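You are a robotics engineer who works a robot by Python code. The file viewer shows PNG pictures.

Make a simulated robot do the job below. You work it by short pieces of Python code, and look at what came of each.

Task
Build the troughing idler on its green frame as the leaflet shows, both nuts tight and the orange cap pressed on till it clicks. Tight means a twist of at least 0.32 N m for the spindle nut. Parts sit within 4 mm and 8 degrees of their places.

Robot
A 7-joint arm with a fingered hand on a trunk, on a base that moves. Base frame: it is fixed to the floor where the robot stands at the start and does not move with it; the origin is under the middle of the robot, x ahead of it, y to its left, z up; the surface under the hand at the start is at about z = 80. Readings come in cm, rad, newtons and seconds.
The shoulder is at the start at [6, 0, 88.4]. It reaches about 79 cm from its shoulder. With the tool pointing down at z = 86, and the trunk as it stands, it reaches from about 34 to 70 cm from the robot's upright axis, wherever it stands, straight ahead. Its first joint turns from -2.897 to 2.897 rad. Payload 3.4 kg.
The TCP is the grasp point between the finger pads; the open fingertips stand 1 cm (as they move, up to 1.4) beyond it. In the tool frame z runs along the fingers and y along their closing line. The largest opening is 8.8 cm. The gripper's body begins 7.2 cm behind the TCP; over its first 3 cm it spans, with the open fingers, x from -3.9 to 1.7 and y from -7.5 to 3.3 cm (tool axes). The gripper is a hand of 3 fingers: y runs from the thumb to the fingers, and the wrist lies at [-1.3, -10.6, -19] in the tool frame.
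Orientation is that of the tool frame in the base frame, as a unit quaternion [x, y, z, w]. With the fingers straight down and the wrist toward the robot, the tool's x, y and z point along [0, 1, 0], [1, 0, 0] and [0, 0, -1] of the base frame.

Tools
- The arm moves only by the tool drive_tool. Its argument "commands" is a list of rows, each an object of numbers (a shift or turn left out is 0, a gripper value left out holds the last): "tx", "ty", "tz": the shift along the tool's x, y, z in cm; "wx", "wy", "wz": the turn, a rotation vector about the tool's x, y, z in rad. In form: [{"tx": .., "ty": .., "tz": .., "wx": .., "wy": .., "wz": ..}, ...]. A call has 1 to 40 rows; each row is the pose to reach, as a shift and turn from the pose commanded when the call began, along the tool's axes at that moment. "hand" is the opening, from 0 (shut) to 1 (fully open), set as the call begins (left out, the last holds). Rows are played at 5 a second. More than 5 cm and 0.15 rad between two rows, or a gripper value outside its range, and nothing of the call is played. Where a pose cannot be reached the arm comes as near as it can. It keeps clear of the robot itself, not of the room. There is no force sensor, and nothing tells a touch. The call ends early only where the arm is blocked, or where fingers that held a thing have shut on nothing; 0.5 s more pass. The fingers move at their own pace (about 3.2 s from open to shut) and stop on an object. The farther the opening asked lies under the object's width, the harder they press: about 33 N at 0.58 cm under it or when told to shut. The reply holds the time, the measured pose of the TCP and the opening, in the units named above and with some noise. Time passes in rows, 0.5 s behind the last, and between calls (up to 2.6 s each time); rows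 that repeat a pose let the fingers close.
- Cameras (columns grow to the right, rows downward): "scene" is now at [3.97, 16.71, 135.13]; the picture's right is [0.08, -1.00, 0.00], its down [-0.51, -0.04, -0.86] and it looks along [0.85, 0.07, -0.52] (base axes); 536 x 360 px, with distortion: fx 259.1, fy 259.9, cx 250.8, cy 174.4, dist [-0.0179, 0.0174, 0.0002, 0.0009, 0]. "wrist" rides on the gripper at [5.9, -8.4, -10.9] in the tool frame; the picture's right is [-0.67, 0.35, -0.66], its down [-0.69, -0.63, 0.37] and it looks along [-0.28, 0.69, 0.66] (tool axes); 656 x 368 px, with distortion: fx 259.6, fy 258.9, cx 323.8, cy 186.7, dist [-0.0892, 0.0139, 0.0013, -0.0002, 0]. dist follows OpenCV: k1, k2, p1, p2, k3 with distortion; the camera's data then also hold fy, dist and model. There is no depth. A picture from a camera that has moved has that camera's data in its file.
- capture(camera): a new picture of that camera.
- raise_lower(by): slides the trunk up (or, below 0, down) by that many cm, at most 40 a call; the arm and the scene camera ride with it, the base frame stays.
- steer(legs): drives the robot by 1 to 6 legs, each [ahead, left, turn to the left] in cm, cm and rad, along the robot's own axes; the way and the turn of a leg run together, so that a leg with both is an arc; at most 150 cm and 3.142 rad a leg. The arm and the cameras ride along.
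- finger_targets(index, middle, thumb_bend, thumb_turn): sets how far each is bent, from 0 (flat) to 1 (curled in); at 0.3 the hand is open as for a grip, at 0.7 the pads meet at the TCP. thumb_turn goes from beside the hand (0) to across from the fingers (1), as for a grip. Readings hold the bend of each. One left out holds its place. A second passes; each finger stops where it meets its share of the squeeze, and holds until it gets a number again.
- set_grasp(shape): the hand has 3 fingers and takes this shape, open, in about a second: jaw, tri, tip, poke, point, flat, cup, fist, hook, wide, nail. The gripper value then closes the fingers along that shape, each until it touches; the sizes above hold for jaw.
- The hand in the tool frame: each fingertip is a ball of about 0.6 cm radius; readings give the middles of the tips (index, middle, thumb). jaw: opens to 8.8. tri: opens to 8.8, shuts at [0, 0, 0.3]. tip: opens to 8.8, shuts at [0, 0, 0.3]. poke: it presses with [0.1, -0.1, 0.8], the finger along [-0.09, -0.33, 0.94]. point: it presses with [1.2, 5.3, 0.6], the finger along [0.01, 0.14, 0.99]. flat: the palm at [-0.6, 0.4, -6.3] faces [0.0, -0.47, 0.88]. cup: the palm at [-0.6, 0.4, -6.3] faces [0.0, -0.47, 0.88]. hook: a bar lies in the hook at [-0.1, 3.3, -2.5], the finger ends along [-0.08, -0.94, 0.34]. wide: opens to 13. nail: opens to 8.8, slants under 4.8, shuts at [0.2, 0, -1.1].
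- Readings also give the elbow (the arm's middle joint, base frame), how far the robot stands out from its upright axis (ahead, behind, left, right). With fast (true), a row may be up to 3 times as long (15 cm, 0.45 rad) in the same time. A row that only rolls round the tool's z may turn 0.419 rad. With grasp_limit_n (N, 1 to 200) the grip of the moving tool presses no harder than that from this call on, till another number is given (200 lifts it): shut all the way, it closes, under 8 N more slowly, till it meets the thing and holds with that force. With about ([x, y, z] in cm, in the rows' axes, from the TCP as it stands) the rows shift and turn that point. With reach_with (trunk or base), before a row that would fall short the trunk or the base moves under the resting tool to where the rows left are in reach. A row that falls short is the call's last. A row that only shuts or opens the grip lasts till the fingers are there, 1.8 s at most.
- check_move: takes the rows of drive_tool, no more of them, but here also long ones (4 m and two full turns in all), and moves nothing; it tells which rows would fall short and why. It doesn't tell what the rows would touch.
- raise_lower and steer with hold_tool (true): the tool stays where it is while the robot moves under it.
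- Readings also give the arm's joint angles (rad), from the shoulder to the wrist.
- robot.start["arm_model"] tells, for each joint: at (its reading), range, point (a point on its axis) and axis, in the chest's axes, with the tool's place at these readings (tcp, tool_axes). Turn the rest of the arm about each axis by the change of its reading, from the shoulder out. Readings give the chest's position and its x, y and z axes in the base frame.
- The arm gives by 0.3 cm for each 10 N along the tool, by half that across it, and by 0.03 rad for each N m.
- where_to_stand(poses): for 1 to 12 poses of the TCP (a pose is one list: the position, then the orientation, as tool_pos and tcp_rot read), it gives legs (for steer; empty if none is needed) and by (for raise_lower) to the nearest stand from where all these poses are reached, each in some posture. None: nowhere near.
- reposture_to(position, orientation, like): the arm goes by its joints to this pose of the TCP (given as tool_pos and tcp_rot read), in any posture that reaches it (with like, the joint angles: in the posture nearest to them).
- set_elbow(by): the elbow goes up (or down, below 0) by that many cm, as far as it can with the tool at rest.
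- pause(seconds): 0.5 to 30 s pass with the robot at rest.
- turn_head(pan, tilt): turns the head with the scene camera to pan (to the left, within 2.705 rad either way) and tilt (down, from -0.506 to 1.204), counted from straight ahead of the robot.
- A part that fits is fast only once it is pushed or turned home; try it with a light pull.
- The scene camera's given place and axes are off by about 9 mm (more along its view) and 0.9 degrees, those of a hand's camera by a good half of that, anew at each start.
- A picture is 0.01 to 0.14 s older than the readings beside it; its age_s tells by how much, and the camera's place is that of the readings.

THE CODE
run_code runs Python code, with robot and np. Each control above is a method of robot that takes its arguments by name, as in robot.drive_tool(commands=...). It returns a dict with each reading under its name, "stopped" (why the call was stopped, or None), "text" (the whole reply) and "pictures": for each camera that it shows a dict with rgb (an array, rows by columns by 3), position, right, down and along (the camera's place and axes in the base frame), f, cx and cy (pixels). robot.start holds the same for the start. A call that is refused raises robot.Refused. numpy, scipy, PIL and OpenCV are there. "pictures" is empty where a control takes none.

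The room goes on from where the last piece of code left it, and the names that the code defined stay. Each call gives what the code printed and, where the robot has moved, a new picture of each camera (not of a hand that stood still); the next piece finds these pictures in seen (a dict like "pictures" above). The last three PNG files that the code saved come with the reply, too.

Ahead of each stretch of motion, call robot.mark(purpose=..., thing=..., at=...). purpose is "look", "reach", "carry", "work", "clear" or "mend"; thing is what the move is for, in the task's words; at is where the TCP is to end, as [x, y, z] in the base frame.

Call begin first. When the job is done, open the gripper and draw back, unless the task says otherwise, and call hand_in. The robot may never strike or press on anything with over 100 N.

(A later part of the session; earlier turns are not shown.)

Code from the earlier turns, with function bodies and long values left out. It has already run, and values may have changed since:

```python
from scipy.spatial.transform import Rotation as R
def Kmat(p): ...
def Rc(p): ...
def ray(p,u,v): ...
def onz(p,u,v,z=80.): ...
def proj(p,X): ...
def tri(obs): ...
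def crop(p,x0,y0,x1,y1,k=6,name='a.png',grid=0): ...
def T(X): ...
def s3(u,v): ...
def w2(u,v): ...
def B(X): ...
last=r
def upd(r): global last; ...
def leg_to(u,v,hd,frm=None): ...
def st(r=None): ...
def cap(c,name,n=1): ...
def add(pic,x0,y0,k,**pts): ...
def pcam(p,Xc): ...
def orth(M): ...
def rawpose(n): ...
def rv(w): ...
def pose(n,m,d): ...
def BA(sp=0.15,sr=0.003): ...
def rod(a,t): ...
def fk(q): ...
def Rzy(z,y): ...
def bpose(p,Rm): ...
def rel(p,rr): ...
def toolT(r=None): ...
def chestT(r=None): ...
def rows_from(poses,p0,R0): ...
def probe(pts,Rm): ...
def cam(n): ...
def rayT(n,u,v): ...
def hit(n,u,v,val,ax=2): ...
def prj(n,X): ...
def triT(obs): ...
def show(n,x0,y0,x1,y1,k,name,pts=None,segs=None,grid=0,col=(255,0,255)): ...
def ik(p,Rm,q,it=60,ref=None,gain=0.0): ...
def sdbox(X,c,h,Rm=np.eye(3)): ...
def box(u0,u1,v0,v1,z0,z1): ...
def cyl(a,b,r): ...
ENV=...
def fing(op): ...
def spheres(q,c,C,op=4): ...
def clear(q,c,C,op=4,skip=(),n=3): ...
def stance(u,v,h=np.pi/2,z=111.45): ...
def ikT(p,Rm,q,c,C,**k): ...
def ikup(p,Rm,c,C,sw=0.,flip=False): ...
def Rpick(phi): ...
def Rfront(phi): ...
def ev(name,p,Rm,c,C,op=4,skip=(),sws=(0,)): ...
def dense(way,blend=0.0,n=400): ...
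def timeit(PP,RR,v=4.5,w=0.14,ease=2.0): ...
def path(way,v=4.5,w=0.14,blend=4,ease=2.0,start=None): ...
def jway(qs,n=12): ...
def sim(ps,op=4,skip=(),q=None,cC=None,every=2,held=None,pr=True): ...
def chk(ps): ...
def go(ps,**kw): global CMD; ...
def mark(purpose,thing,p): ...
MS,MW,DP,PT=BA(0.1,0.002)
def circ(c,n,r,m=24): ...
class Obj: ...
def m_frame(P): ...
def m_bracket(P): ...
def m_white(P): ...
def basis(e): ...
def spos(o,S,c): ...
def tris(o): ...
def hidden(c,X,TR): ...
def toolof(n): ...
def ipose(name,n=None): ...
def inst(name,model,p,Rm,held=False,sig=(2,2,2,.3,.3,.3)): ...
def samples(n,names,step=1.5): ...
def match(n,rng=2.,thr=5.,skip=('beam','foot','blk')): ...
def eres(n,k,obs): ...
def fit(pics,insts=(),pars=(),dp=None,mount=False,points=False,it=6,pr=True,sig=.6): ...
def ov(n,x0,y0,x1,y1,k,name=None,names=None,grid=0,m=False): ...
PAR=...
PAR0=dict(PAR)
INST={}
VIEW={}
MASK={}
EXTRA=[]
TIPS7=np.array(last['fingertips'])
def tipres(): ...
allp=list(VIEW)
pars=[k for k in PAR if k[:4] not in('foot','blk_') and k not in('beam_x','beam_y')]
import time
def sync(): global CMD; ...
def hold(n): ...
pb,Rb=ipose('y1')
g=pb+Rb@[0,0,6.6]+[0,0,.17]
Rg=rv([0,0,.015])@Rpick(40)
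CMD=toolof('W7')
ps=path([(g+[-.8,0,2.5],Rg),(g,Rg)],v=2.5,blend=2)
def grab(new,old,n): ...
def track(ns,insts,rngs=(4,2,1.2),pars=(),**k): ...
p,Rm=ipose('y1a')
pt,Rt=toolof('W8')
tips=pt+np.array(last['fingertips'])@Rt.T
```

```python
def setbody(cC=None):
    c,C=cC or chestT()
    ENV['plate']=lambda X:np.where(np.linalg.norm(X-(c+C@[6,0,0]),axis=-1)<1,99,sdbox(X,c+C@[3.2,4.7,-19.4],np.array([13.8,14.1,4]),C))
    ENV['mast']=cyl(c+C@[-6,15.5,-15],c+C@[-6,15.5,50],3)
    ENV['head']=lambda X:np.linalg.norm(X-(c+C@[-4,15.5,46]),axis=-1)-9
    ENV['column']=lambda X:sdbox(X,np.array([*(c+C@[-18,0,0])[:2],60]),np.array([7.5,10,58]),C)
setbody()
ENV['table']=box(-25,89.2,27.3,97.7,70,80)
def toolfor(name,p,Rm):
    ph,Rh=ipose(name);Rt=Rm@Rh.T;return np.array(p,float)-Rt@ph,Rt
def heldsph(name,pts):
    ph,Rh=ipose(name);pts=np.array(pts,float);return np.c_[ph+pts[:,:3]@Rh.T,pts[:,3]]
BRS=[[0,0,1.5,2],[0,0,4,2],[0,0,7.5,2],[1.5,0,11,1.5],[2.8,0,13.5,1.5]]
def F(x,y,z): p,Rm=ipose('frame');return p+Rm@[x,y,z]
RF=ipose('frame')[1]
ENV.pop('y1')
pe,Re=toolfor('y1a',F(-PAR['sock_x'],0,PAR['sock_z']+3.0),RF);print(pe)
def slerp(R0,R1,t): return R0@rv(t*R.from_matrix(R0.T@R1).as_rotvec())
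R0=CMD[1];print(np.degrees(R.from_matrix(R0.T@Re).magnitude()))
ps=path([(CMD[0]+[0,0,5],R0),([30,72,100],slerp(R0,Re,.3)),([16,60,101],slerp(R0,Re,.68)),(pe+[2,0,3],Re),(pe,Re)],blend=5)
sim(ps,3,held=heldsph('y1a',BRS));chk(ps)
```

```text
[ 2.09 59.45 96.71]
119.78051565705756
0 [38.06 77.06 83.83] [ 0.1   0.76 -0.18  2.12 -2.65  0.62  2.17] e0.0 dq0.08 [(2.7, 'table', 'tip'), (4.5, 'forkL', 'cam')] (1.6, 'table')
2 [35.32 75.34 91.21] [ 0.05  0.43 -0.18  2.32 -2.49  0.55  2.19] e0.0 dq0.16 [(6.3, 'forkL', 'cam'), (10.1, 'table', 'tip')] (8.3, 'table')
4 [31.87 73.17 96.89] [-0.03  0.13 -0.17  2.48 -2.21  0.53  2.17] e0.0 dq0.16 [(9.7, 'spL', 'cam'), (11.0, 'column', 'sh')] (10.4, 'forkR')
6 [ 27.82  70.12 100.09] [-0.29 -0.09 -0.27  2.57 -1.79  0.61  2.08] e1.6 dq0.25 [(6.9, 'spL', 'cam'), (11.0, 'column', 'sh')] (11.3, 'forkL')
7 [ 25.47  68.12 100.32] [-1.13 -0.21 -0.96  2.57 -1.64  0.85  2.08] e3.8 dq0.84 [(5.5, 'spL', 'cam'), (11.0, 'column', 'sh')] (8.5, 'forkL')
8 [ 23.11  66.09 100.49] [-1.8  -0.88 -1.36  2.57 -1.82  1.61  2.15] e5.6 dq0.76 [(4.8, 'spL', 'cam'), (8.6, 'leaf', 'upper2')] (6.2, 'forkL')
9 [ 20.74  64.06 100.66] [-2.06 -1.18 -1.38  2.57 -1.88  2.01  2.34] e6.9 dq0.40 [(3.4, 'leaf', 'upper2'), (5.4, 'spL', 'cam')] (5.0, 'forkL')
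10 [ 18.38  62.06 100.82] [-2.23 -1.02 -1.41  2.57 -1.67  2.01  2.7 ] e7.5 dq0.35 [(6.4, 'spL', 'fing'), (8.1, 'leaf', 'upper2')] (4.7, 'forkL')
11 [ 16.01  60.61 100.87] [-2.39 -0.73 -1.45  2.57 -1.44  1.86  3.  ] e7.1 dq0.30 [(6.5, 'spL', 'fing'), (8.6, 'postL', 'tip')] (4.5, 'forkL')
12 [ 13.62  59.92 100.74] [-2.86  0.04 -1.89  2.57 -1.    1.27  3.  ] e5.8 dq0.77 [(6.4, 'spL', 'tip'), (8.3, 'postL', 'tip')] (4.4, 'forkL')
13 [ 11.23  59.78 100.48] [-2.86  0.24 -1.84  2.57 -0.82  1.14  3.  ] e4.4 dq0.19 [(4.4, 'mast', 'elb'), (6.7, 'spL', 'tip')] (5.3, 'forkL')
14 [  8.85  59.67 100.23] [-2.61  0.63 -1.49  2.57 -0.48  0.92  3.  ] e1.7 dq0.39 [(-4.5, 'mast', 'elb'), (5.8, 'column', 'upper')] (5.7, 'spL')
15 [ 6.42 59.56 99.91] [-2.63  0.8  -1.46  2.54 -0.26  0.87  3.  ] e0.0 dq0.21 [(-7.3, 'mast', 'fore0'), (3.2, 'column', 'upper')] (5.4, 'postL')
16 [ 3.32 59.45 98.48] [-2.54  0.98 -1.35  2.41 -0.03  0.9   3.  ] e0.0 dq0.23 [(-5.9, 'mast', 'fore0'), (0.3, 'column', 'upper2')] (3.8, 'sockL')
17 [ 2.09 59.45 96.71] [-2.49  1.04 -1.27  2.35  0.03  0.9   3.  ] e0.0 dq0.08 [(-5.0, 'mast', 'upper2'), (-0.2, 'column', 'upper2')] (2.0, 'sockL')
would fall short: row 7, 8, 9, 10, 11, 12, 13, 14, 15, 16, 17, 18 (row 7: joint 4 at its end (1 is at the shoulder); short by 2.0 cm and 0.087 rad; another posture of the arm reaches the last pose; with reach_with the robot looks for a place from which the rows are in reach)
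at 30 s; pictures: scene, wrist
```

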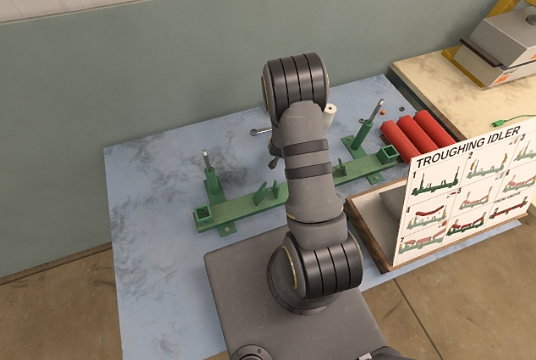

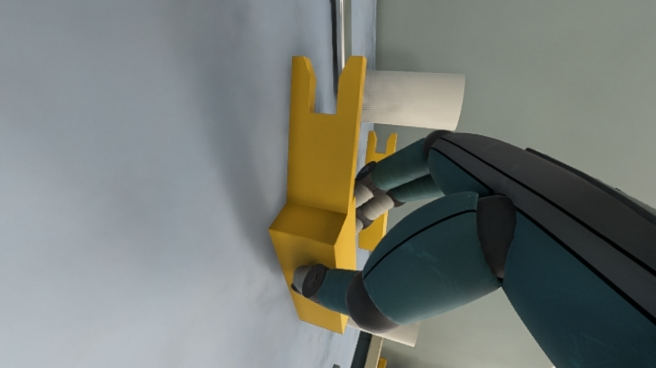

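```python
pf,Rf=toolfor('y1a',F(-PAR['sock_x'],0,3.35),RF)
for uv in ((18,29.5),(18,18),(18,8),(10,18),(10,12),(10,6),(8,22)):
    c,C=stance(*uv);setbody((c,C));print(uv)
    ev('sockL',pf,Rf,c,C,3,('sockL','column'),(0,-.4,.4));ev('hi',pe,Re,c,C,3,('sockL','column'))
setbody()
```

```text
(18, 29.5)
sockL      sw0.0 L30.0 [-1.26  0.63  0.    2.3  -1.    1.16 -2.26] marg 0.27 [(0.4, 'plate', 'hand2'), (5.0, 'beam', 'tip'), (6.5, 'postL', 'tip')]
sockL      sw-0.4 L30.0 [-0.68  0.74  0.57  2.3  -1.26  1.46 -2.11] marg 0.27 [(0.4, 'plate', 'hand2'), (5.0, 'beam', 'tip'), (6.5, 'postL', 'tip')]
sockL      sw0.4 L30.0 [-1.85  0.74 -0.57  2.3  -0.64  0.91 -2.53] marg 0.27 [(0.0, 'mast', 'elb'), (0.4, 'plate', 'hand2'), (5.0, 'beam', 'tip')]
hi         sw0.0 L28.3 [-1.26  0.36 -0.    2.36 -0.94  1.27 -2.44] marg 0.20 [(4.9, 'plate', 'hand3'), (7.1, 'mast', 'elb'), (7.3, 'postL', 'tip')]
(18, 18)
sockL      sw0.0 L35.1 [-0.93  0.72  0.    2.08 -1.25  1.13 -2.43] marg 0.48 [(5.0, 'beam', 'tip'), (6.5, 'postL', 'tip'), (7.6, 'plate', 'hand0')]
sockL      sw-0.4 L35.1 [-0.42  0.81  0.53  2.08 -1.51  1.44 -2.37] marg 0.48 [(5.0, 'beam', 'tip'), (6.5, 'postL', 'tip'), (7.6, 'plate', 'hand0')]
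sockL      sw0.4 L35.1 [-1.44  0.81 -0.53  2.08 -0.91  0.85 -2.61] marg 0.39 [(5.0, 'beam', 'tip'), (6.3, 'mast', 'upper'), (6.6, 'postL', 'tip')]
hi         sw0.0 L33.6 [-0.93  0.48 -0.    2.14 -1.18  1.19 -2.61] marg 0.39 [(7.3, 'postL', 'tip'), (7.3, 'spL', 'tip'), (11.1, 'mast', 'sh')]
(18, 8)
sockL      sw0.0 L41.6 [-0.73  0.85  0.    1.77 -1.34  1.1  -2.64] marg 0.36 [(5.0, 'beam', 'tip'), (6.5, 'postL', 'tip'), (7.8, 'spL', 'tip')]
sockL      sw-0.4 L41.6 [-0.31  0.93  0.49  1.77 -1.63  1.38 -2.62] marg 0.38 [(5.0, 'beam', 'tip'), (6.5, 'postL', 'tip'), (7.8, 'spL', 'tip')]
sockL      sw0.4 L41.6 [-1.14  0.93 -0.49  1.77 -0.98  0.84 -2.78] marg 0.22 [(5.0, 'beam', 'tip'), (6.6, 'postL', 'tip'), (7.8, 'spL', 'tip')]
hi         sw0.0 L40.4 [-0.73  0.65  0.    1.83 -1.28  1.13 -2.79] marg 0.21 [(7.2, 'postL', 'tip'), (7.3, 'spL', 'tip'), (11.1, 'mast', 'sh')]
(10, 18)
sockL      sw0.0 L29.4 [-0.76  0.62  0.    2.32 -1.49  1.06 -2.28] marg 0.24 [(4.9, 'plate', 'hand0'), (5.0, 'beam', 'tip'), (6.5, 'postL', 'tip')]
sockL      sw-0.4 L29.4 [-0.16  0.74  0.57  2.32 -1.71  1.39 -2.29] marg 0.24 [(4.9, 'plate', 'hand0'), (5.0, 'beam', 'tip'), (6.5, 'postL', 'tip')]
sockL      sw0.4 L29.4 [-1.35  0.74 -0.57  2.32 -1.21  0.73 -2.37] marg 0.24 [(4.9, 'plate', 'hand0'), (5.0, 'beam', 'tip'), (6.6, 'postL', 'tip')]
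hi         sw0.0 L27.7 [-0.76  0.34  0.    2.39 -1.38  1.08 -2.52] marg 0.17 [(7.2, 'postL', 'tip'), (7.3, 'spL', 'tip'), (9.4, 'plate', 'hand0')]
(10, 12)
sockL      sw0.0 L33.8 [-0.63  0.69  0.    2.14 -1.55  1.03 -2.42] marg 0.43 [(5.0, 'beam', 'tip'), (6.5, 'postL', 'tip'), (7.8, 'spL', 'tip')]
sockL      sw-0.4 L33.8 [-0.09  0.8   0.54  2.14 -1.77  1.35 -2.45] marg 0.43 [(5.0, 'beam', 'tip'), (6.5, 'postL', 'tip'), (7.8, 'spL', 'tip')]
sockL      sw0.4 L33.8 [-1.16  0.8  -0.54  2.14 -1.26  0.71 -2.48] marg 0.43 [(5.0, 'beam', 'tip'), (6.5, 'postL', 'tip'), (7.9, 'spL', 'tip')]
hi         sw0.0 L32.3 [-0.63  0.45 -0.    2.2  -1.44  1.04 -2.62] marg 0.36 [(7.2, 'postL', 'tip'), (7.3, 'spL', 'tip'), (11.1, 'mast', 'sh')]
(10, 6)
sockL      sw0.0 L38.6 [-0.53  0.78  0.    1.92 -1.56  1.   -2.56] marg 0.44 [(5.0, 'beam', 'tip'), (6.5, 'postL', 'tip'), (7.8, 'spL', 'tip')]
sockL      sw-0.4 L38.6 [-0.07  0.87  0.51  1.92 -1.81  1.3  -2.6 ] marg 0.40 [(5.0, 'beam', 'tip'), (6.5, 'postL', 'tip'), (7.8, 'spL', 'tip')]
sockL      sw0.4 L38.6 [-0.99  0.87 -0.51  1.92 -1.25  0.7  -2.63] marg 0.37 [(5.0, 'beam', 'tip'), (6.5, 'postL', 'tip'), (7.9, 'spL', 'tip')]
hi         sw0.0 L37.3 [-0.53  0.57  0.    1.98 -1.46  1.01 -2.75] marg 0.26 [(7.2, 'postL', 'tip'), (7.3, 'spL', 'tip'), (11.1, 'mast', 'sh')]
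(8, 22)
sockL      sw0.0 L25.5 [-0.81  0.58 -0.    2.48 -1.5   1.06 -2.15] marg 0.09 [(1.6, 'plate', 'hand0'), (5.0, 'beam', 'tip'), (6.5, 'postL', 'tip')]
sockL      sw-0.4 L25.5 [-0.16  0.69  0.59  2.48 -1.7   1.4  -2.16] marg 0.09 [(1.6, 'plate', 'hand0'), (5.0, 'beam', 'tip'), (6.5, 'postL', 'tip')]
sockL      sw0.4 L25.5 [-1.46  0.69 -0.59  2.48 -1.24  0.72 -2.24] marg 0.09 [(1.6, 'plate', 'hand0'), (5.0, 'beam', 'tip'), (6.2, 'mast', 'upper2')]
hi         sw0.0 L23.5 [-0.81  0.25 -0.    2.56 -1.36  1.09 -2.43] marg 0.01 [(7.2, 'postL', 'tip'), (7.3, 'spL', 'tip'), (7.4, 'plate', 'hand0')]
at 30 s; pictures: none, as the robot has not moved
```

```python
def simj(qa,qb,cC,op=3,held=None,n=14,skip=('column',)):
    c,C=cC
    for t in np.linspace(0,1,n+1):
        q=qa*(1-t)+qb*t;p,Rm,_,_=fk(q);p=c+C@p;Rm=C@Rm;h=''
        if held is not None:
            X=p+held[:,:3]@Rm.T;h=min((round(float((f(X)-held[:,3]).min()),1),k) for k,f in ENV.items() if k not in skip)
        print('%.2f'%t,p,'z',Rm[:,2],'y',Rm[:,1],clear(q,c,C,op,skip,2),h)
HB=heldsph('y1a',BRS)
R1=slerp(R0,Re,.15)
ps=path([(CMD[0]+[0,0,5],R0),([35,78,102],R1)],blend=4)
q1=sim(ps,3,held=HB);chk(ps)
cC=stance(14,13);setbody(cC)
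pe2=pe+[0,-3,6];q2,L=ikup(pe2,Re,*cC,flip=True);print(q2,L)
simj(q1,q2,cC,held=HB);setbody()
```

```text
0 [38.06 77.06 83.74] [ 0.1   0.76 -0.18  2.12 -2.65  0.62  2.17] e0.0 dq0.07 [(2.6, 'table', 'tip'), (4.5, 'forkL', 'cam')] (1.5, 'table')
2 [37.02 77.38 91.9 ] [ 0.02  0.46 -0.25  2.22 -2.47  0.46  2.05] e0.0 dq0.15 [(7.8, 'forkL', 'cam'), (9.4, 'wh1', 'fing')] (7.3, 'wh2')
4 [35.4  77.88 99.98] [-0.16  0.21 -0.39  2.23 -1.98  0.34  1.68] e0.0 dq0.30 [(11.0, 'column', 'sh'), (11.1, 'mast', 'sh')] (12.6, 'wh2')
5 [ 35.  78. 102.] [-0.19  0.15 -0.41  2.22 -1.8   0.34  1.52] e0.0 dq0.18 [(11.0, 'column', 'sh'), (11.1, 'mast', 'sh')] (14.3, 'wh2')
every row is in reach
[-0.8   0.25  0.    2.23  1.92 -1.18  0.35] 31.717721387930435
0.00 [ 30.72  61.35 102.02] z [ 0.5   0.06 -0.86] y [0.18 0.97 0.17] [(11.1, 'mast', 'sh'), (12.8, 'forkL', 'tip')] (9.8, 'forkR')
0.07 [24.9  61.84 99.92] z [ 0.31  0.06 -0.95] y [0.2  0.97 0.12] [(8.8, 'forkL', 'tip'), (11.1, 'mast', 'sh')] (7.4, 'forkL')
0.14 [18.79 62.52 98.89] z [ 0.1   0.08 -0.99] y [0.2  0.97 0.1 ] [(7.8, 'forkL', 'tip'), (9.9, 'spL', 'fing')] (3.8, 'forkL')
0.21 [12.8  63.36 98.94] z [-0.1   0.12 -0.99] y [0.21 0.97 0.1 ] [(4.8, 'spL', 'fing'), (6.7, 'postL', 'tip')] (0.5, 'spL')
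0.29 [ 7.33 64.3  99.94] z [-0.28  0.18 -0.94] y [0.23 0.97 0.12] [(-0.1, 'spL', 'fing'), (5.4, 'postL', 'tip')] (0.8, 'spL')
0.36 [  2.71  65.28 101.66] z [-0.43  0.25 -0.86] y [0.27 0.95 0.14] [(-0.3, 'spL', 'fing'), (7.1, 'postL', 'tip')] (1.1, 'spL')
0.43 [ -0.82  66.25 103.76] z [-0.55  0.34 -0.76] y [0.34 0.92 0.17] [(3.2, 'spL', 'fing'), (10.2, 'postL', 'tip')] (4.3, 'spL')
0.50 [ -3.16  67.1  105.87] z [-0.62  0.44 -0.65] y [0.44 0.88 0.18] [(5.9, 'spL', 'fing'), (11.1, 'mast', 'sh')] (7.2, 'spL')
0.57 [ -4.3   67.7  107.64] z [-0.63  0.55 -0.55] y [0.55 0.82 0.18] [(7.3, 'spL', 'fing'), (11.1, 'mast', 'sh')] (8.8, 'spL')
0.64 [ -4.39  67.89 108.77] z [-0.6   0.65 -0.47] y [0.67 0.73 0.16] [(7.9, 'spL', 'fing'), (11.1, 'mast', 'sh')] (9.2, 'spL')
0.71 [ -3.64  67.48 109.07] z [-0.52  0.74 -0.42] y [0.78 0.62 0.12] [(7.3, 'spL', 'fing'), (11.1, 'mast', 'sh')] (8.6, 'spL')
0.79 [ -2.32  66.28 108.47] z [-0.41  0.81 -0.42] y [0.87 0.48 0.08] [(6.3, 'spL', 'fing'), (11.1, 'mast', 'sh')] (7.2, 'spL')
0.86 [ -0.74  64.11 107.06] z [-0.27  0.85 -0.46] y [0.94 0.33 0.04] [(6.0, 'spL', 'tip'), (11.1, 'mast', 'sh')] (5.9, 'spL')
0.93 [  0.81  60.85 105.03] z [-0.13  0.84 -0.53] y [0.99 0.16 0.02] [(6.7, 'spL', 'tip'), (11.1, 'mast', 'sh')] (6.4, 'spL')
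1.00 [  2.1   56.45 102.73] z [ 0.01  0.77 -0.64] y [1.   0.   0.02] [(10.2, 'spL', 'tip'), (11.1, 'mast', 'sh')] (8.1, 'sockL')
at 30 s; pictures: scene, wrist
```

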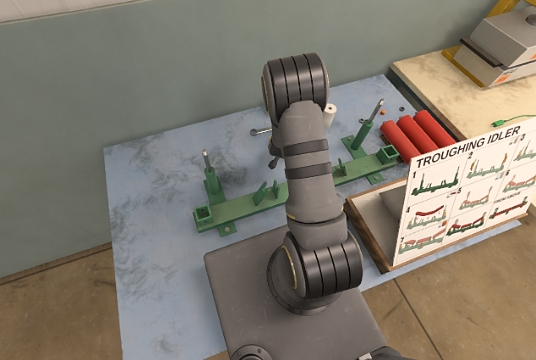

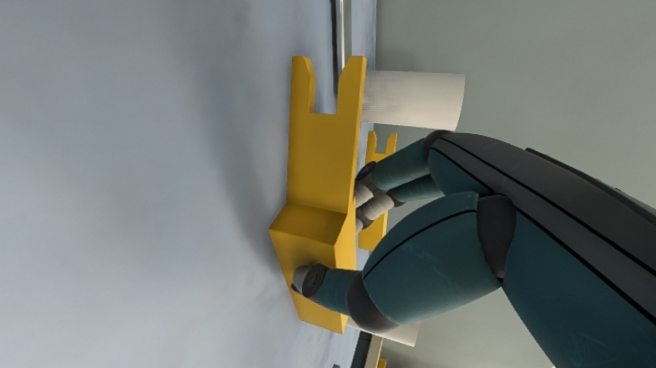

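```python
R1=slerp(R0,Re,.25)
ps=path([(CMD[0]+[0,0,5],R0),([32,77,111],R1)],blend=4)
q1=sim(ps,3,held=HB);chk(ps)
cC=stance(13,11);setbody(cC)
pe2=pe+[0,-5,9];q2,L=ikup(pe2,Re,*cC,flip=True);print(q2,L)
simj(q1,q2,cC,held=HB);setbody()
```

```text
0 [38.06 77.06 83.82] [ 0.1   0.76 -0.18  2.12 -2.65  0.62  2.17] e0.0 dq0.08 [(2.6, 'table', 'tip'), (4.5, 'forkL', 'cam')] (1.6, 'table')
2 [36.67 77.05 92.27] [ 0.01  0.44 -0.25  2.24 -2.45  0.47  2.05] e0.0 dq0.16 [(7.8, 'forkL', 'cam'), (9.9, 'wh1', 'fing')] (7.9, 'wh2')
4 [ 34.59  77.03 100.59] [-0.16  0.15 -0.37  2.27 -1.93  0.37  1.65] e0.0 dq0.31 [(11.0, 'column', 'sh'), (11.1, 'mast', 'sh')] (13.8, 'wh2')
6 [ 32.52  77.01 108.92] [-0.22 -0.08 -0.36  2.21 -1.33  0.47  1.15] e0.0 dq0.26 [(11.0, 'column', 'sh'), (11.1, 'mast', 'sh')] (16.8, 'wall')
7 [ 32.  77. 111.] [-0.24 -0.13 -0.35  2.18 -1.23  0.52  1.08] e0.0 dq0.10 [(11.0, 'column', 'sh'), (11.1, 'mast', 'sh')] (16.7, 'wall')
every row is in reach
[-0.78  0.14  0.    2.24  1.94 -1.2   0.25] 31.36039784281308
0.00 [ 26.72  58.35 111.03] z [ 0.4   0.11 -0.91] y [0.32 0.91 0.25] [(11.1, 'mast', 'sh'), (12.6, 'head', 'elb')] (14.5, 'leaf')
0.07 [ 20.5   59.79 109.16] z [ 0.2   0.16 -0.97] y [0.29 0.93 0.21] [(11.1, 'mast', 'sh'), (12.7, 'head', 'elb')] (12.1, 'spL')
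0.14 [ 14.39  60.98 108.43] z [ 0.    0.21 -0.98] y [0.26 0.94 0.2 ] [(9.6, 'spL', 'tip'), (11.1, 'mast', 'sh')] (8.9, 'spL')
0.21 [  8.76  61.98 108.68] z [-0.19  0.26 -0.95] y [0.25 0.95 0.21] [(6.4, 'spL', 'tip'), (11.1, 'mast', 'sh')] (5.3, 'spL')
0.29 [  3.9   62.84 109.69] z [-0.35  0.31 -0.88] y [0.27 0.94 0.22] [(6.5, 'spL', 'tip'), (11.1, 'mast', 'sh')] (2.9, 'spL')
0.36 [  0.04  63.61 111.14] z [-0.49  0.38 -0.79] y [0.32 0.92 0.24] [(8.9, 'spL', 'tip'), (11.1, 'mast', 'sh')] (4.9, 'spL')
0.43 [ -2.71  64.3  112.7 ] z [-0.58  0.45 -0.68] y [0.39 0.88 0.25] [(11.1, 'mast', 'sh'), (11.6, 'spL', 'tip')] (8.0, 'spL')
0.50 [ -4.35  64.87 114.04] z [-0.62  0.53 -0.58] y [0.49 0.84 0.24] [(11.1, 'mast', 'sh'), (12.8, 'head', 'elb')] (10.3, 'spL')
0.57 [ -4.96  65.23 114.87] z [-0.62  0.61 -0.49] y [0.6  0.77 0.21] [(11.1, 'mast', 'sh'), (12.8, 'head', 'elb')] (11.6, 'spL')
0.64 [ -4.69  65.24 114.99] z [-0.58  0.7  -0.43] y [0.7  0.69 0.17] [(11.1, 'mast', 'sh'), (12.8, 'head', 'elb')] (11.6, 'spL')
0.71 [ -3.77  64.73 114.32] z [-0.5   0.77 -0.4 ] y [0.81 0.58 0.12] [(11.1, 'mast', 'sh'), (12.2, 'spL', 'fing')] (10.6, 'spL')
0.79 [ -2.41  63.53 112.87] z [-0.39  0.83 -0.41] y [0.89 0.45 0.07] [(10.9, 'spL', 'fing'), (11.1, 'mast', 'sh')] (8.9, 'spL')
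0.86 [ -0.84  61.47 110.79] z [-0.26  0.85 -0.46] y [0.95 0.31 0.03] [(9.7, 'spL', 'tip'), (11.1, 'mast', 'sh')] (7.6, 'spL')
0.93 [  0.72  58.46 108.31] z [-0.12  0.83 -0.54] y [0.99 0.15 0.01] [(10.0, 'spL', 'tip'), (11.1, 'mast', 'sh')] (8.3, 'spL')
1.00 [  2.1   54.45 105.73] z [ 0.01  0.77 -0.64] y [1.   0.   0.02] [(10.9, 'mast', 'elb'), (12.5, 'head', 'elb')] (11.3, 'sockL')
at 30 s; pictures: scene, wrist
```

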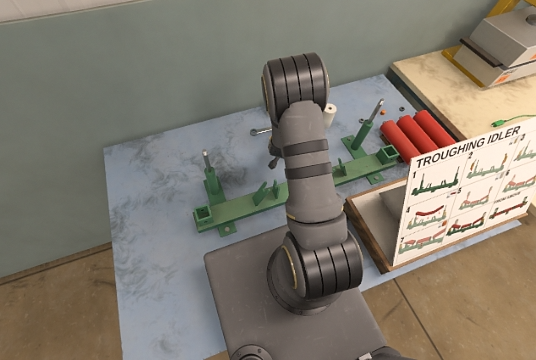

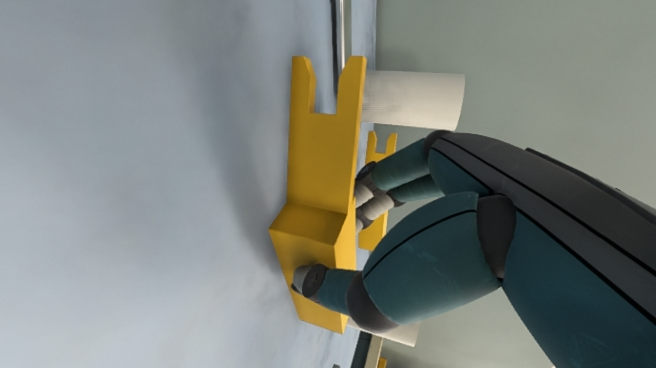

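```python
mark('carry','yellow bracket',pf)
ps=path([(CMD[0]+[0,0,5],R0),([32,76,114],R1)],blend=4)
go(ps)
upd(robot.steer(legs=[leg_to(13,11,np.pi/2)]));st();sync();setbody()
W9=cap('wrist','W9',8);S9=cap('scene','S9',8)
inst('y1b','bracket',*ipose('y1a'),True);VIEW['W9']=['y1b','frame','y2','wh1','wh2'];MASK['W9']=MASK['W8'];track(['W9'],['y1b'])
pe2=pe+[0,-5,10];q2,L=ikup(pe2,Re,*chestT(),flip=True);print(q2,L)
simj(np.array(last['joint angles']),q2,chestT(),held=HB,n=10)
```

```text
!! ["joints allow a turn about the tool's z of: [2.793, -0.175]"]
stop None | tcpT [ 31.89  76.15 114.05] open 1.95 | robotT [18.21 29.5 ] 1.568 chest z 111.41 | q [-0.222, -0.199, -0.316, 2.147, -1.1, 0.579, 0.915] t 32.4
  err [-0.11  0.15  0.05] deg [-0.02 -0.06  0.25] elbow [ 20.    33.7  137.48] tips [[0.68, 1.63, 0.38], [-0.93, 1.76, 0.33], [0.05, -1.75, 0.11]]
stop None | tcpT [ 26.6   57.63 114.03] open 2.02 | robotT [13.15 11.15] 1.573 chest z 111.4 | q [-0.222, -0.199, -0.316, 2.147, -1.101, 0.579, 0.915] t 34.3
W9/y1b n227 0.53; W9/frame n410 0.21; W9/y2 n123 0.19; W9/wh1 n106 0.11; W9/wh2 n103 0.18;
y1b [-4.61 -0.4   4.44] rot [-0.29  1.41  1.37] sd [0.01 0.01 0.01 0.13 0.1  0.11]
[-0.78  0.12  0.    2.23  1.96 -1.22  0.22] 31.708834345963417
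0.00 [ 26.68  57.69 114.07] z [ 0.4   0.11 -0.91] y [0.31 0.92 0.25] [(10.8, 'mast', 'upper2'), (12.3, 'head', 'elb')] (13.4, 'leaf')
0.10 [ 17.81  60.15 111.91] z [ 0.12  0.2  -0.97] y [0.25 0.94 0.23] [(11.1, 'mast', 'elb'), (12.4, 'head', 'elb')] (13.3, 'spL')
0.20 [  9.55  61.88 111.82] z [-0.15  0.28 -0.95] y [0.22 0.94 0.24] [(9.4, 'spL', 'tip'), (11.1, 'mast', 'sh')] (7.2, 'spL')
0.30 [  2.81  63.14 113.2 ] z [-0.38  0.36 -0.85] y [0.25 0.93 0.28] [(10.0, 'spL', 'tip'), (11.1, 'mast', 'sh')] (4.9, 'spL')
0.40 [ -1.88  64.14 115.19] z [-0.54  0.45 -0.71] y [0.35 0.89 0.3 ] [(11.1, 'mast', 'sh'), (12.5, 'head', 'elb')] (8.6, 'spL')
0.50 [ -4.37  64.92 116.88] z [-0.62  0.55 -0.56] y [0.48 0.83 0.28] [(11.1, 'mast', 'sh'), (12.5, 'head', 'elb')] (11.9, 'spL')
0.60 [ -4.9   65.3  117.48] z [-0.6   0.66 -0.44] y [0.64 0.74 0.23] [(11.1, 'mast', 'sh'), (12.5, 'head', 'elb')] (13.1, 'spL')
0.70 [ -3.93  64.88 116.56] z [-0.51  0.77 -0.39] y [0.79 0.6  0.15] [(11.1, 'mast', 'sh'), (12.5, 'head', 'elb')] (12.0, 'spL')
0.80 [ -2.07  63.18 114.12] z [-0.36  0.84 -0.41] y [0.9  0.42 0.06] [(11.1, 'mast', 'sh'), (12.0, 'spL', 'tip')] (9.4, 'spL')
0.90 [  0.11  59.78 110.58] z [-0.18  0.85 -0.5 ] y [0.98 0.22 0.01] [(10.3, 'spL', 'tip'), (11.1, 'mast', 'elb')] (7.9, 'spL')
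1.00 [  2.1   54.45 106.73] z [ 0.01  0.77 -0.64] y [1.   0.   0.02] [(10.8, 'mast', 'elb'), (12.3, 'head', 'elb')] (11.7, 'spL')
at 34 s; pictures: scene, wrist
```

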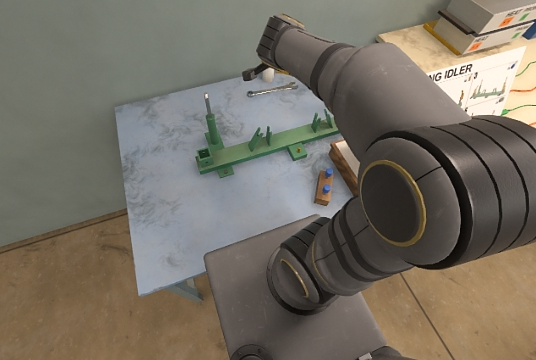

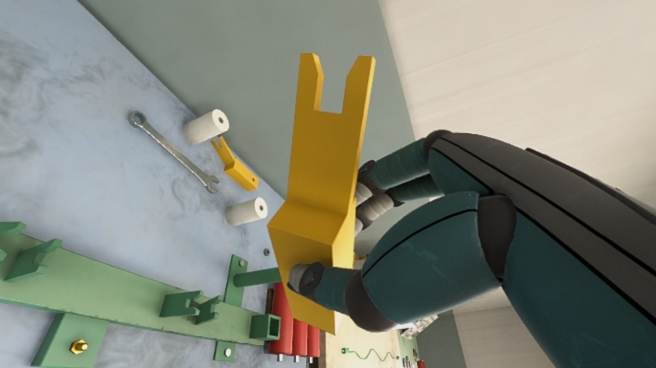

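```python
track(['W9'],['y1b'],(8,6,4,2,1.2))
def repost(p,Rm,q):
    b=bpose(p,Rm);upd(robot.reposture_to(position=b[:3],orientation=b[3:],like=[float(a) for a in q]));st();sync()
pe,Re=toolfor('y1b',F(-PAR['sock_x'],0,PAR['sock_z']+3.0),RF)
pe2=pe+[0,-5,10];q2,L=ikup(pe2,Re,*chestT(),flip=True);print(q2,L)
simj(np.array(last['joint angles']),q2,chestT(),held=heldsph('y1b',BRS),n=7)
ov('W9',0,30,460,368,3,'a.png');
```

```text
W9/y1b n411 0.32; W9/frame n410 0.21; W9/y2 n123 0.19; W9/wh1 n106 0.11; W9/wh2 n103 0.18;
y1b [-4.54 -0.38  4.52] rot [-1.43  2.16  2.32] sd [0.01 0.01 0.01 0.1  0.07 0.09]
[-0.77  0.09 -0.    2.24  1.96 -1.19  0.15] 31.284887793653308
0.00 [ 26.68  57.69 114.07] z [ 0.4   0.11 -0.91] y [0.31 0.92 0.25] [(10.8, 'mast', 'upper2'), (12.3, 'head', 'elb')] (13.6, 'leaf')
0.14 [ 14.29  60.83 111.62] z [ 0.01  0.23 -0.97] y [0.23 0.95 0.23] [(11.1, 'mast', 'sh'), (11.6, 'spL', 'tip')] (10.9, 'spL')
0.29 [  3.92  62.76 112.85] z [-0.34  0.34 -0.88] y [0.24 0.93 0.27] [(9.6, 'spL', 'tip'), (11.1, 'mast', 'sh')] (4.8, 'spL')
0.43 [ -2.52  64.11 115.58] z [-0.56  0.47 -0.68] y [0.37 0.88 0.3 ] [(11.1, 'mast', 'sh'), (12.5, 'head', 'elb')] (9.7, 'spL')
0.57 [ -4.66  64.94 117.27] z [-0.61  0.62 -0.5 ] y [0.58 0.78 0.26] [(11.1, 'mast', 'sh'), (12.5, 'head', 'elb')] (12.9, 'spL')
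0.71 [ -3.51  64.43 116.16] z [-0.49  0.76 -0.42] y [0.79 0.59 0.15] [(11.1, 'mast', 'sh'), (12.4, 'head', 'elb')] (11.6, 'spL')
0.86 [ -0.7   61.25 112.1 ] z [-0.27  0.83 -0.48] y [0.94 0.34 0.05] [(10.6, 'spL', 'tip'), (11.1, 'mast', 'elb')] (8.2, 'spL')
1.00 [  2.18  54.37 106.63] z [-0.01  0.74 -0.67] y [1.   0.05 0.04] [(10.7, 'mast', 'elb'), (12.2, 'head', 'elb')] (11.7, 'spL')
at 34 s; pictures: a.png
```

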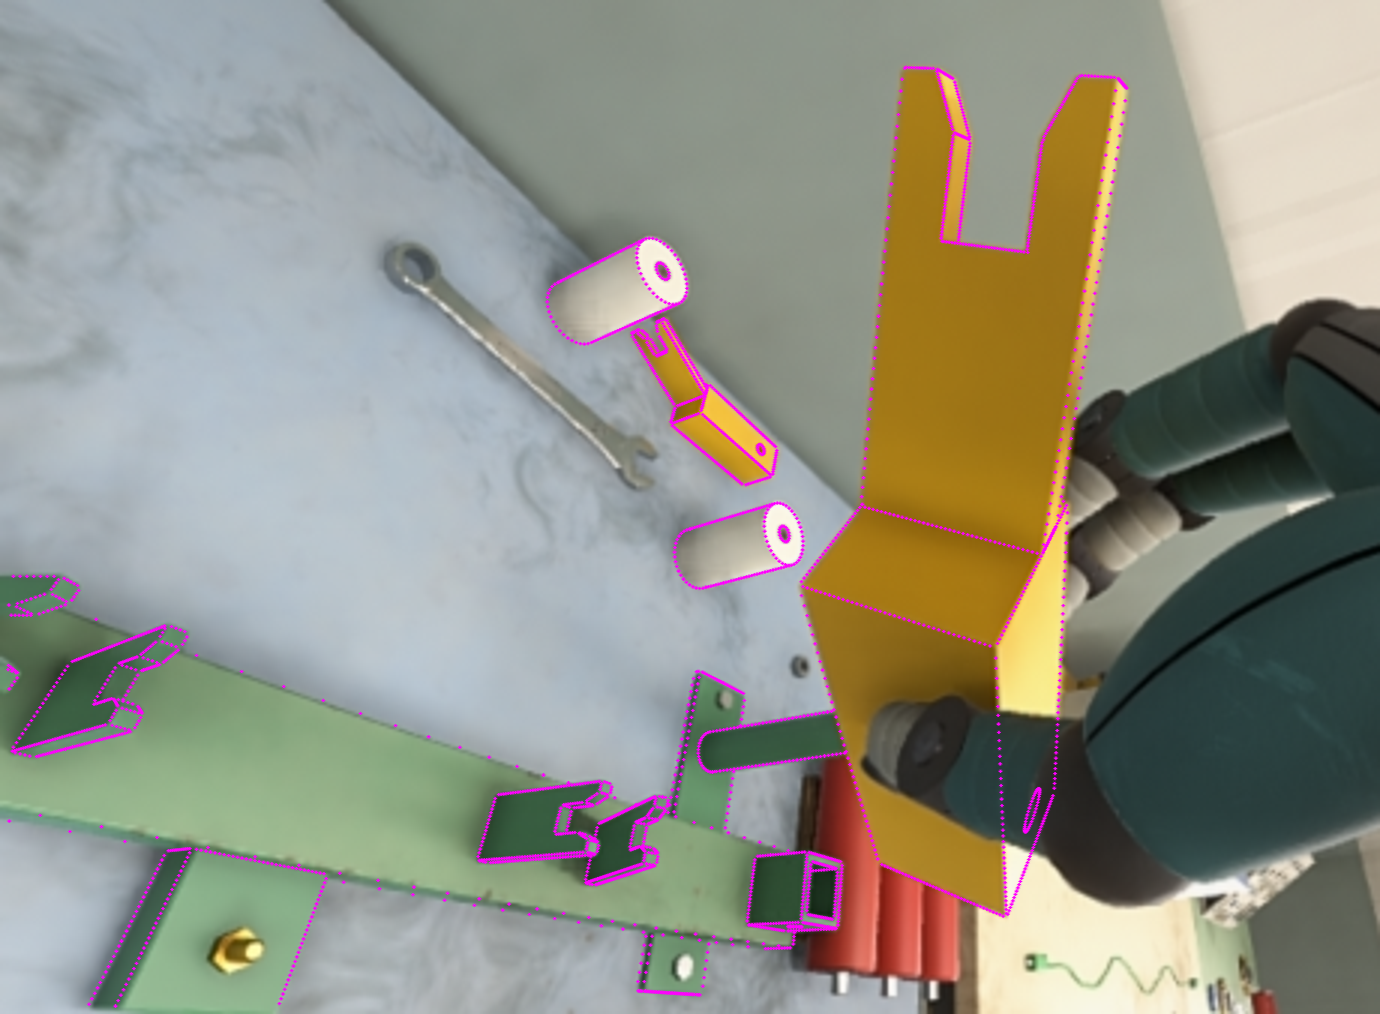

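```python
repost(pe2,Re,q2);print(CMD[0]-pe2)
if np.abs(np.array(last['joint angles'])-q2).max()<0.6:
    pe,Re=toolfor('y1b',F(-PAR['sock_x'],0,PAR['sock_z']+2.0),RF)
    ps=path([(pe+[0,-.5,3],Re),(pe,Re)],v=3.5,blend=2);sim(ps,3,held=heldsph('y1b',BRS));go(ps)
W10=cap('wrist','W10',8);S10=cap('scene','S10',8)
```

```text
Traceback (most recent call last):
  File "code37", line 2, in <module>
    repost(pe2,Re,q2);print(CMD[0]-pe2)
    ~~~~~~^^^^^^^^^^^
  File "code36", line 4, in repost
    b=bpose(p,Rm);upd(robot.reposture_to(position=b[:3],orientation=b[3:],like=[float(a) for a in q]));st();sync()
                      ~~~~~~~~~~~~~~~~~~^^^^^^^^^^^^^^^^^^^^^^^^^^^^^^^^^^^^^^^^^^^^^^^^^^^^^^^^^^^^^
Refused: it found no way there; nothing moved
at 34 s; pictures: scene, wrist
```

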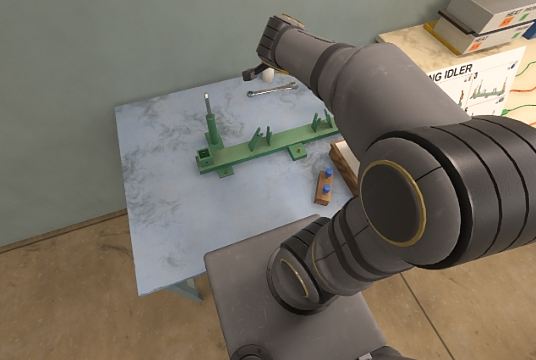

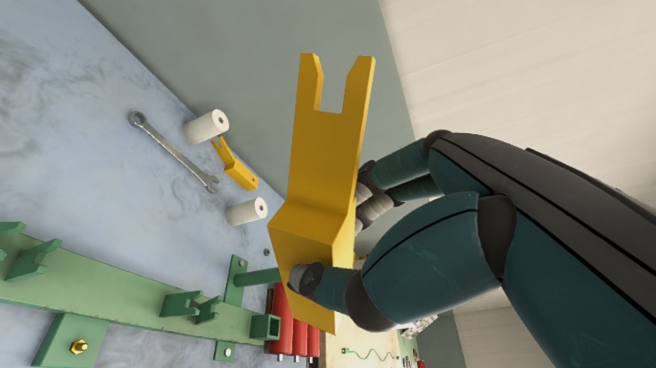

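```python
pe,Re=toolfor('y1b',F(-PAR['sock_x'],0,PAR['sock_z']+2.0),RF)
q1=np.array(last['joint angles']);q2=ikup(pe+[0,-2,6],Re,*chestT(),flip=True)[0]
qm=q1*.55+q2*.45;qm[0]+=.3;qm[2]=-.1
ps=path(jway([q1,qm,q2])+[(pe+[0,0,2],Re),(pe,Re)],blend=4,w=.12);sim(ps,3,held=heldsph('y1b',BRS),every=1,skip=('column',));chk(ps)
print(robot.check_move(commands=rows_from(ps+[(pe-[0,0,6],Re)],*CMD))['text'])
```

```text
0 [ 25.33  58.11 113.37] [-0.24 -0.19 -0.32  2.15 -1.04  0.55  0.91] e0.0 dq0.06 [(10.9, 'mast', 'upper'), (12.3, 'head', 'elb')] (15.1, 'leaf')
1 [ 22.74  59.03 112.24] [-0.27 -0.17 -0.34  2.15 -0.93  0.48  0.89] e0.0 dq0.11 [(11.0, 'mast', 'upper'), (12.4, 'head', 'elb')] (16.0, 'spL')
2 [ 20.16  59.95 111.35] [-0.3  -0.15 -0.35  2.15 -0.82  0.41  0.88] e0.0 dq0.11 [(11.1, 'mast', 'sh'), (12.6, 'head', 'elb')] (14.4, 'spL')
3 [ 17.66  60.9  110.77] [-0.33 -0.13 -0.37  2.15 -0.71  0.34  0.86] e0.0 dq0.11 [(11.1, 'mast', 'sh'), (12.7, 'head', 'elb')] (12.2, 'spL')
4 [ 15.34  61.89 110.5 ] [-0.36 -0.11 -0.39  2.15 -0.6   0.26  0.86] e0.0 dq0.11 [(11.1, 'mast', 'sh'), (11.3, 'spL', 'tip')] (10.2, 'spL')
5 [ 13.28  62.92 110.49] [-0.39 -0.08 -0.41  2.15 -0.49  0.18  0.86] e0.0 dq0.10 [(9.7, 'spL', 'tip'), (11.1, 'mast', 'sh')] (8.1, 'spL')
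6 [ 11.56  63.98 110.7 ] [-0.41 -0.06 -0.41  2.16 -0.41  0.1   0.89] e0.0 dq0.08 [(8.8, 'spL', 'tip'), (11.1, 'mast', 'sh')] (6.0, 'spL')
7 [ 10.24  65.06 111.07] [-0.25 -0.03 -0.25  2.16 -0.47  0.01  1.07] e0.0 dq0.18 [(8.0, 'spL', 'tip'), (11.1, 'mast', 'sh')] (4.2, 'spL')
8 [  9.39  66.12 111.5 ] [-0.09 -0.01 -0.07  2.16  0.08 -0.07  0.63] e0.0 dq0.55 [(7.7, 'spL', 'tip'), (11.1, 'mast', 'sh')] (3.0, 'spL')
9 [  8.61  67.1  111.94] [-0.09  0.02 -0.05  2.16  0.22 -0.15  0.61] e0.0 dq0.14 [(7.8, 'spL', 'tip'), (11.1, 'mast', 'sh')] (2.5, 'spL')
10 [  7.18  67.9  112.28] [-0.13  0.04 -0.03  2.17  0.38 -0.24  0.57] e0.0 dq0.17 [(8.0, 'spL', 'tip'), (11.1, 'mast', 'sh')] (2.3, 'spL')
11 [  5.23  68.4  112.38] [-0.18  0.07 -0.01  2.17  0.57 -0.35  0.53] e0.0 dq0.18 [(8.3, 'spL', 'tip'), (11.1, 'mast', 'sh')] (2.7, 'spL')
12 [  3.66  68.49 112.03] [-0.24  0.11  0.02  2.17  0.76 -0.47  0.49] e0.0 dq0.19 [(7.9, 'spL', 'tip'), (11.1, 'mast', 'sh')] (3.3, 'spL')
13 [  2.63  68.06 111.14] [-0.29  0.14  0.04  2.17  0.95 -0.59  0.45] e0.0 dq0.19 [(7.0, 'spL', 'tip'), (11.1, 'mast', 'sh')] (3.5, 'spL')
14 [  2.07  67.09 109.76] [-0.34  0.17  0.07  2.18  1.13 -0.7   0.42] e0.0 dq0.19 [(5.7, 'spL', 'tip'), (11.1, 'mast', 'sh')] (3.2, 'spL')
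15 [  1.84  65.59 108.03] [-0.39  0.2   0.1   2.18  1.31 -0.81  0.38] e0.0 dq0.17 [(4.4, 'spL', 'tip'), (11.1, 'mast', 'sh')] (3.2, 'spL')
16 [  1.82  63.62 106.15] [-0.43  0.23  0.13  2.18  1.47 -0.92  0.35] e0.0 dq0.16 [(4.4, 'spL', 'tip'), (11.1, 'mast', 'sh')] (3.9, 'spL')
17 [  1.93  61.25 104.25] [-0.47  0.26  0.16  2.18  1.62 -1.02  0.32] e0.0 dq0.15 [(5.6, 'spL', 'tip'), (10.7, 'postL', 'tip')] (5.5, 'spL')
18 [  2.09  58.88 101.89] [-0.5   0.31  0.19  2.17  1.74 -1.1   0.32] e0.0 dq0.13 [(7.7, 'spL', 'tip'), (10.5, 'postL', 'tip')] (7.3, 'postL')
19 [ 2.17 59.07 97.73] [-0.51  0.46  0.18  2.12  1.73 -1.12  0.39] e0.0 dq0.15 [(7.6, 'spL', 'tip'), (7.9, 'postL', 'tip')] (3.1, 'sockL')
20 [ 2.17 59.36 95.61] [-0.51  0.53  0.17  2.1   1.69 -1.11  0.45] e0.0 dq0.07 [(6.5, 'sockL', 'tip'), (6.8, 'postL', 'tip')] (1.0, 'sockL')
every row is in reach
every row is in reach
fingertips at the last pose, as now bent (base frame): [[43.1, 42.0, 89.8], [42.4, 41.2, 88.7], [40.1, 44.1, 89.5]]
at 34 s; pictures: scene, wrist
```

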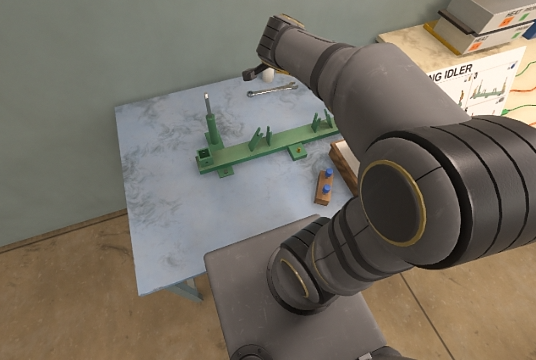

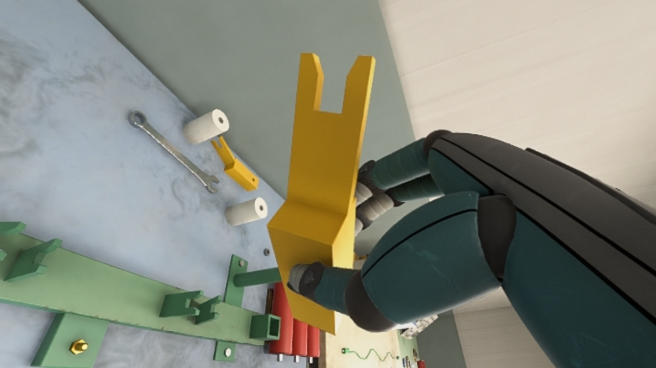

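```python
def minclear(ps,op=4,skip=('column',),held=None,q=None,cC=None):
    c,C=cC or chestT();q=np.array(last['joint angles']) if q is None else q;best=(99,);hb=(99,);em=0;dm=0
    for i,(p,Rm) in enumerate(ps):
        q2,e=ikT(p,Rm,q,c,C);dm=max(dm,np.abs(q2-q).max());q=q2;em=max(em,e);best=min(best,clear(q,c,C,op,skip,1)[0]+(i,))
        if held is not None:
            X=p+held[:,:3]@Rm.T;hb=min(hb,min((round(float((f(X)-held[:,3]).min()),1),k,i) for k,f in ENV.items() if k not in skip))
    return dict(arm=best,held=hb,e=round(em,2),dq=round(dm,2),q=q)
qm=q1*.55+q2*.45;qm[0]+=.35;qm[2]=-.1;qm[1]-=.2;qm[3]+=.15
ps=path(jway([q1,qm,q2])+[(pe+[0,0,2],Re),(pe,Re)],blend=4,w=.12);HB=heldsph('y1b',BRS);sim(ps,3,held=HB,skip=('column',));chk(ps)
m=minclear(ps[:-2],3,held=HB);print(m)
if m['held'][0]>3.5 and m['q'][5]<0 and m['e']<.2:
    go(ps);W10=cap('wrist','W10',8);S10=cap('scene','S10',8)
```

```text
0 [ 25.44  57.89 113.44] [-0.24 -0.2  -0.32  2.16 -1.05  0.55  0.91] e0.0 dq0.05 [(10.8, 'mast', 'upper2'), (12.3, 'head', 'elb')] (14.9, 'leaf')
2 [ 20.74  58.9  111.76] [-0.29 -0.2  -0.36  2.18 -0.84  0.42  0.88] e0.0 dq0.10 [(11.0, 'mast', 'upper'), (12.4, 'head', 'elb')] (15.4, 'spL')
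4 [ 16.43  60.04 111.33] [-0.35 -0.2  -0.39  2.22 -0.67  0.28  0.9 ] e0.0 dq0.08 [(11.1, 'mast', 'sh'), (12.6, 'head', 'elb')] (12.3, 'spL')
6 [ 13.17  61.33 112.03] [-0.35 -0.2  -0.37  2.25 -0.59  0.13  1.03] e0.0 dq0.08 [(11.1, 'mast', 'sh'), (11.5, 'spL', 'tip')] (9.1, 'spL')
8 [ 11.48  62.63 113.43] [ 0.08 -0.18  0.04  2.28 -0.55 -0.05  1.25] e0.0 dq0.31 [(9.6, 'mast', 'elb'), (11.3, 'head', 'elb')] (7.1, 'spL')
10 [ 10.17  64.14 114.72] [ 0.57 -0.18  0.56  2.3  -0.09 -0.2   1.08] e0.0 dq0.27 [(8.3, 'mast', 'elb'), (10.4, 'head', 'elb')] (6.0, 'spL')
12 [  6.36  66.01 114.34] [ 0.88 -0.09  1.06  2.28  0.64 -0.4   0.65] e0.0 dq0.38 [(10.0, 'mast', 'elb'), (10.1, 'spL', 'tip')] (4.5, 'spL')
14 [  3.9   65.81 111.43] [ 0.79  0.21  1.22  2.24  1.09 -0.83  0.32] e0.0 dq0.24 [(7.0, 'spL', 'tip'), (11.1, 'mast', 'sh')] (2.8, 'spL')
16 [  2.78  63.06 106.97] [ 0.53  0.42  1.16  2.21  1.29 -1.2   0.29] e0.0 dq0.17 [(4.8, 'spL', 'tip'), (11.1, 'mast', 'sh')] (3.5, 'spL')
18 [  2.25  58.77 101.93] [ 0.31  0.59  1.09  2.18  1.47 -1.48  0.33] e0.0 dq0.13 [(7.8, 'spL', 'tip'), (10.6, 'postL', 'tip')] (7.3, 'postL')
20 [ 2.17 59.36 95.61] [ 0.17  0.8   0.93  2.1   1.37 -1.53  0.43] e0.0 dq0.07 [(6.5, 'sockL', 'tip'), (6.8, 'postL', 'tip')] (1.0, 'sockL')
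every row is in reach
{'arm': (4.8, 'spL', 'tip', 16), 'held': (2.4, 'spL', 15), 'e': np.float64(0.01), 'dq': np.float64(0.38), 'q': array([ 0.31,  0.59,  1.09,  2.18,  1.47, -1.48,  0.33])}
at 34 s; pictures: scene, wrist
```

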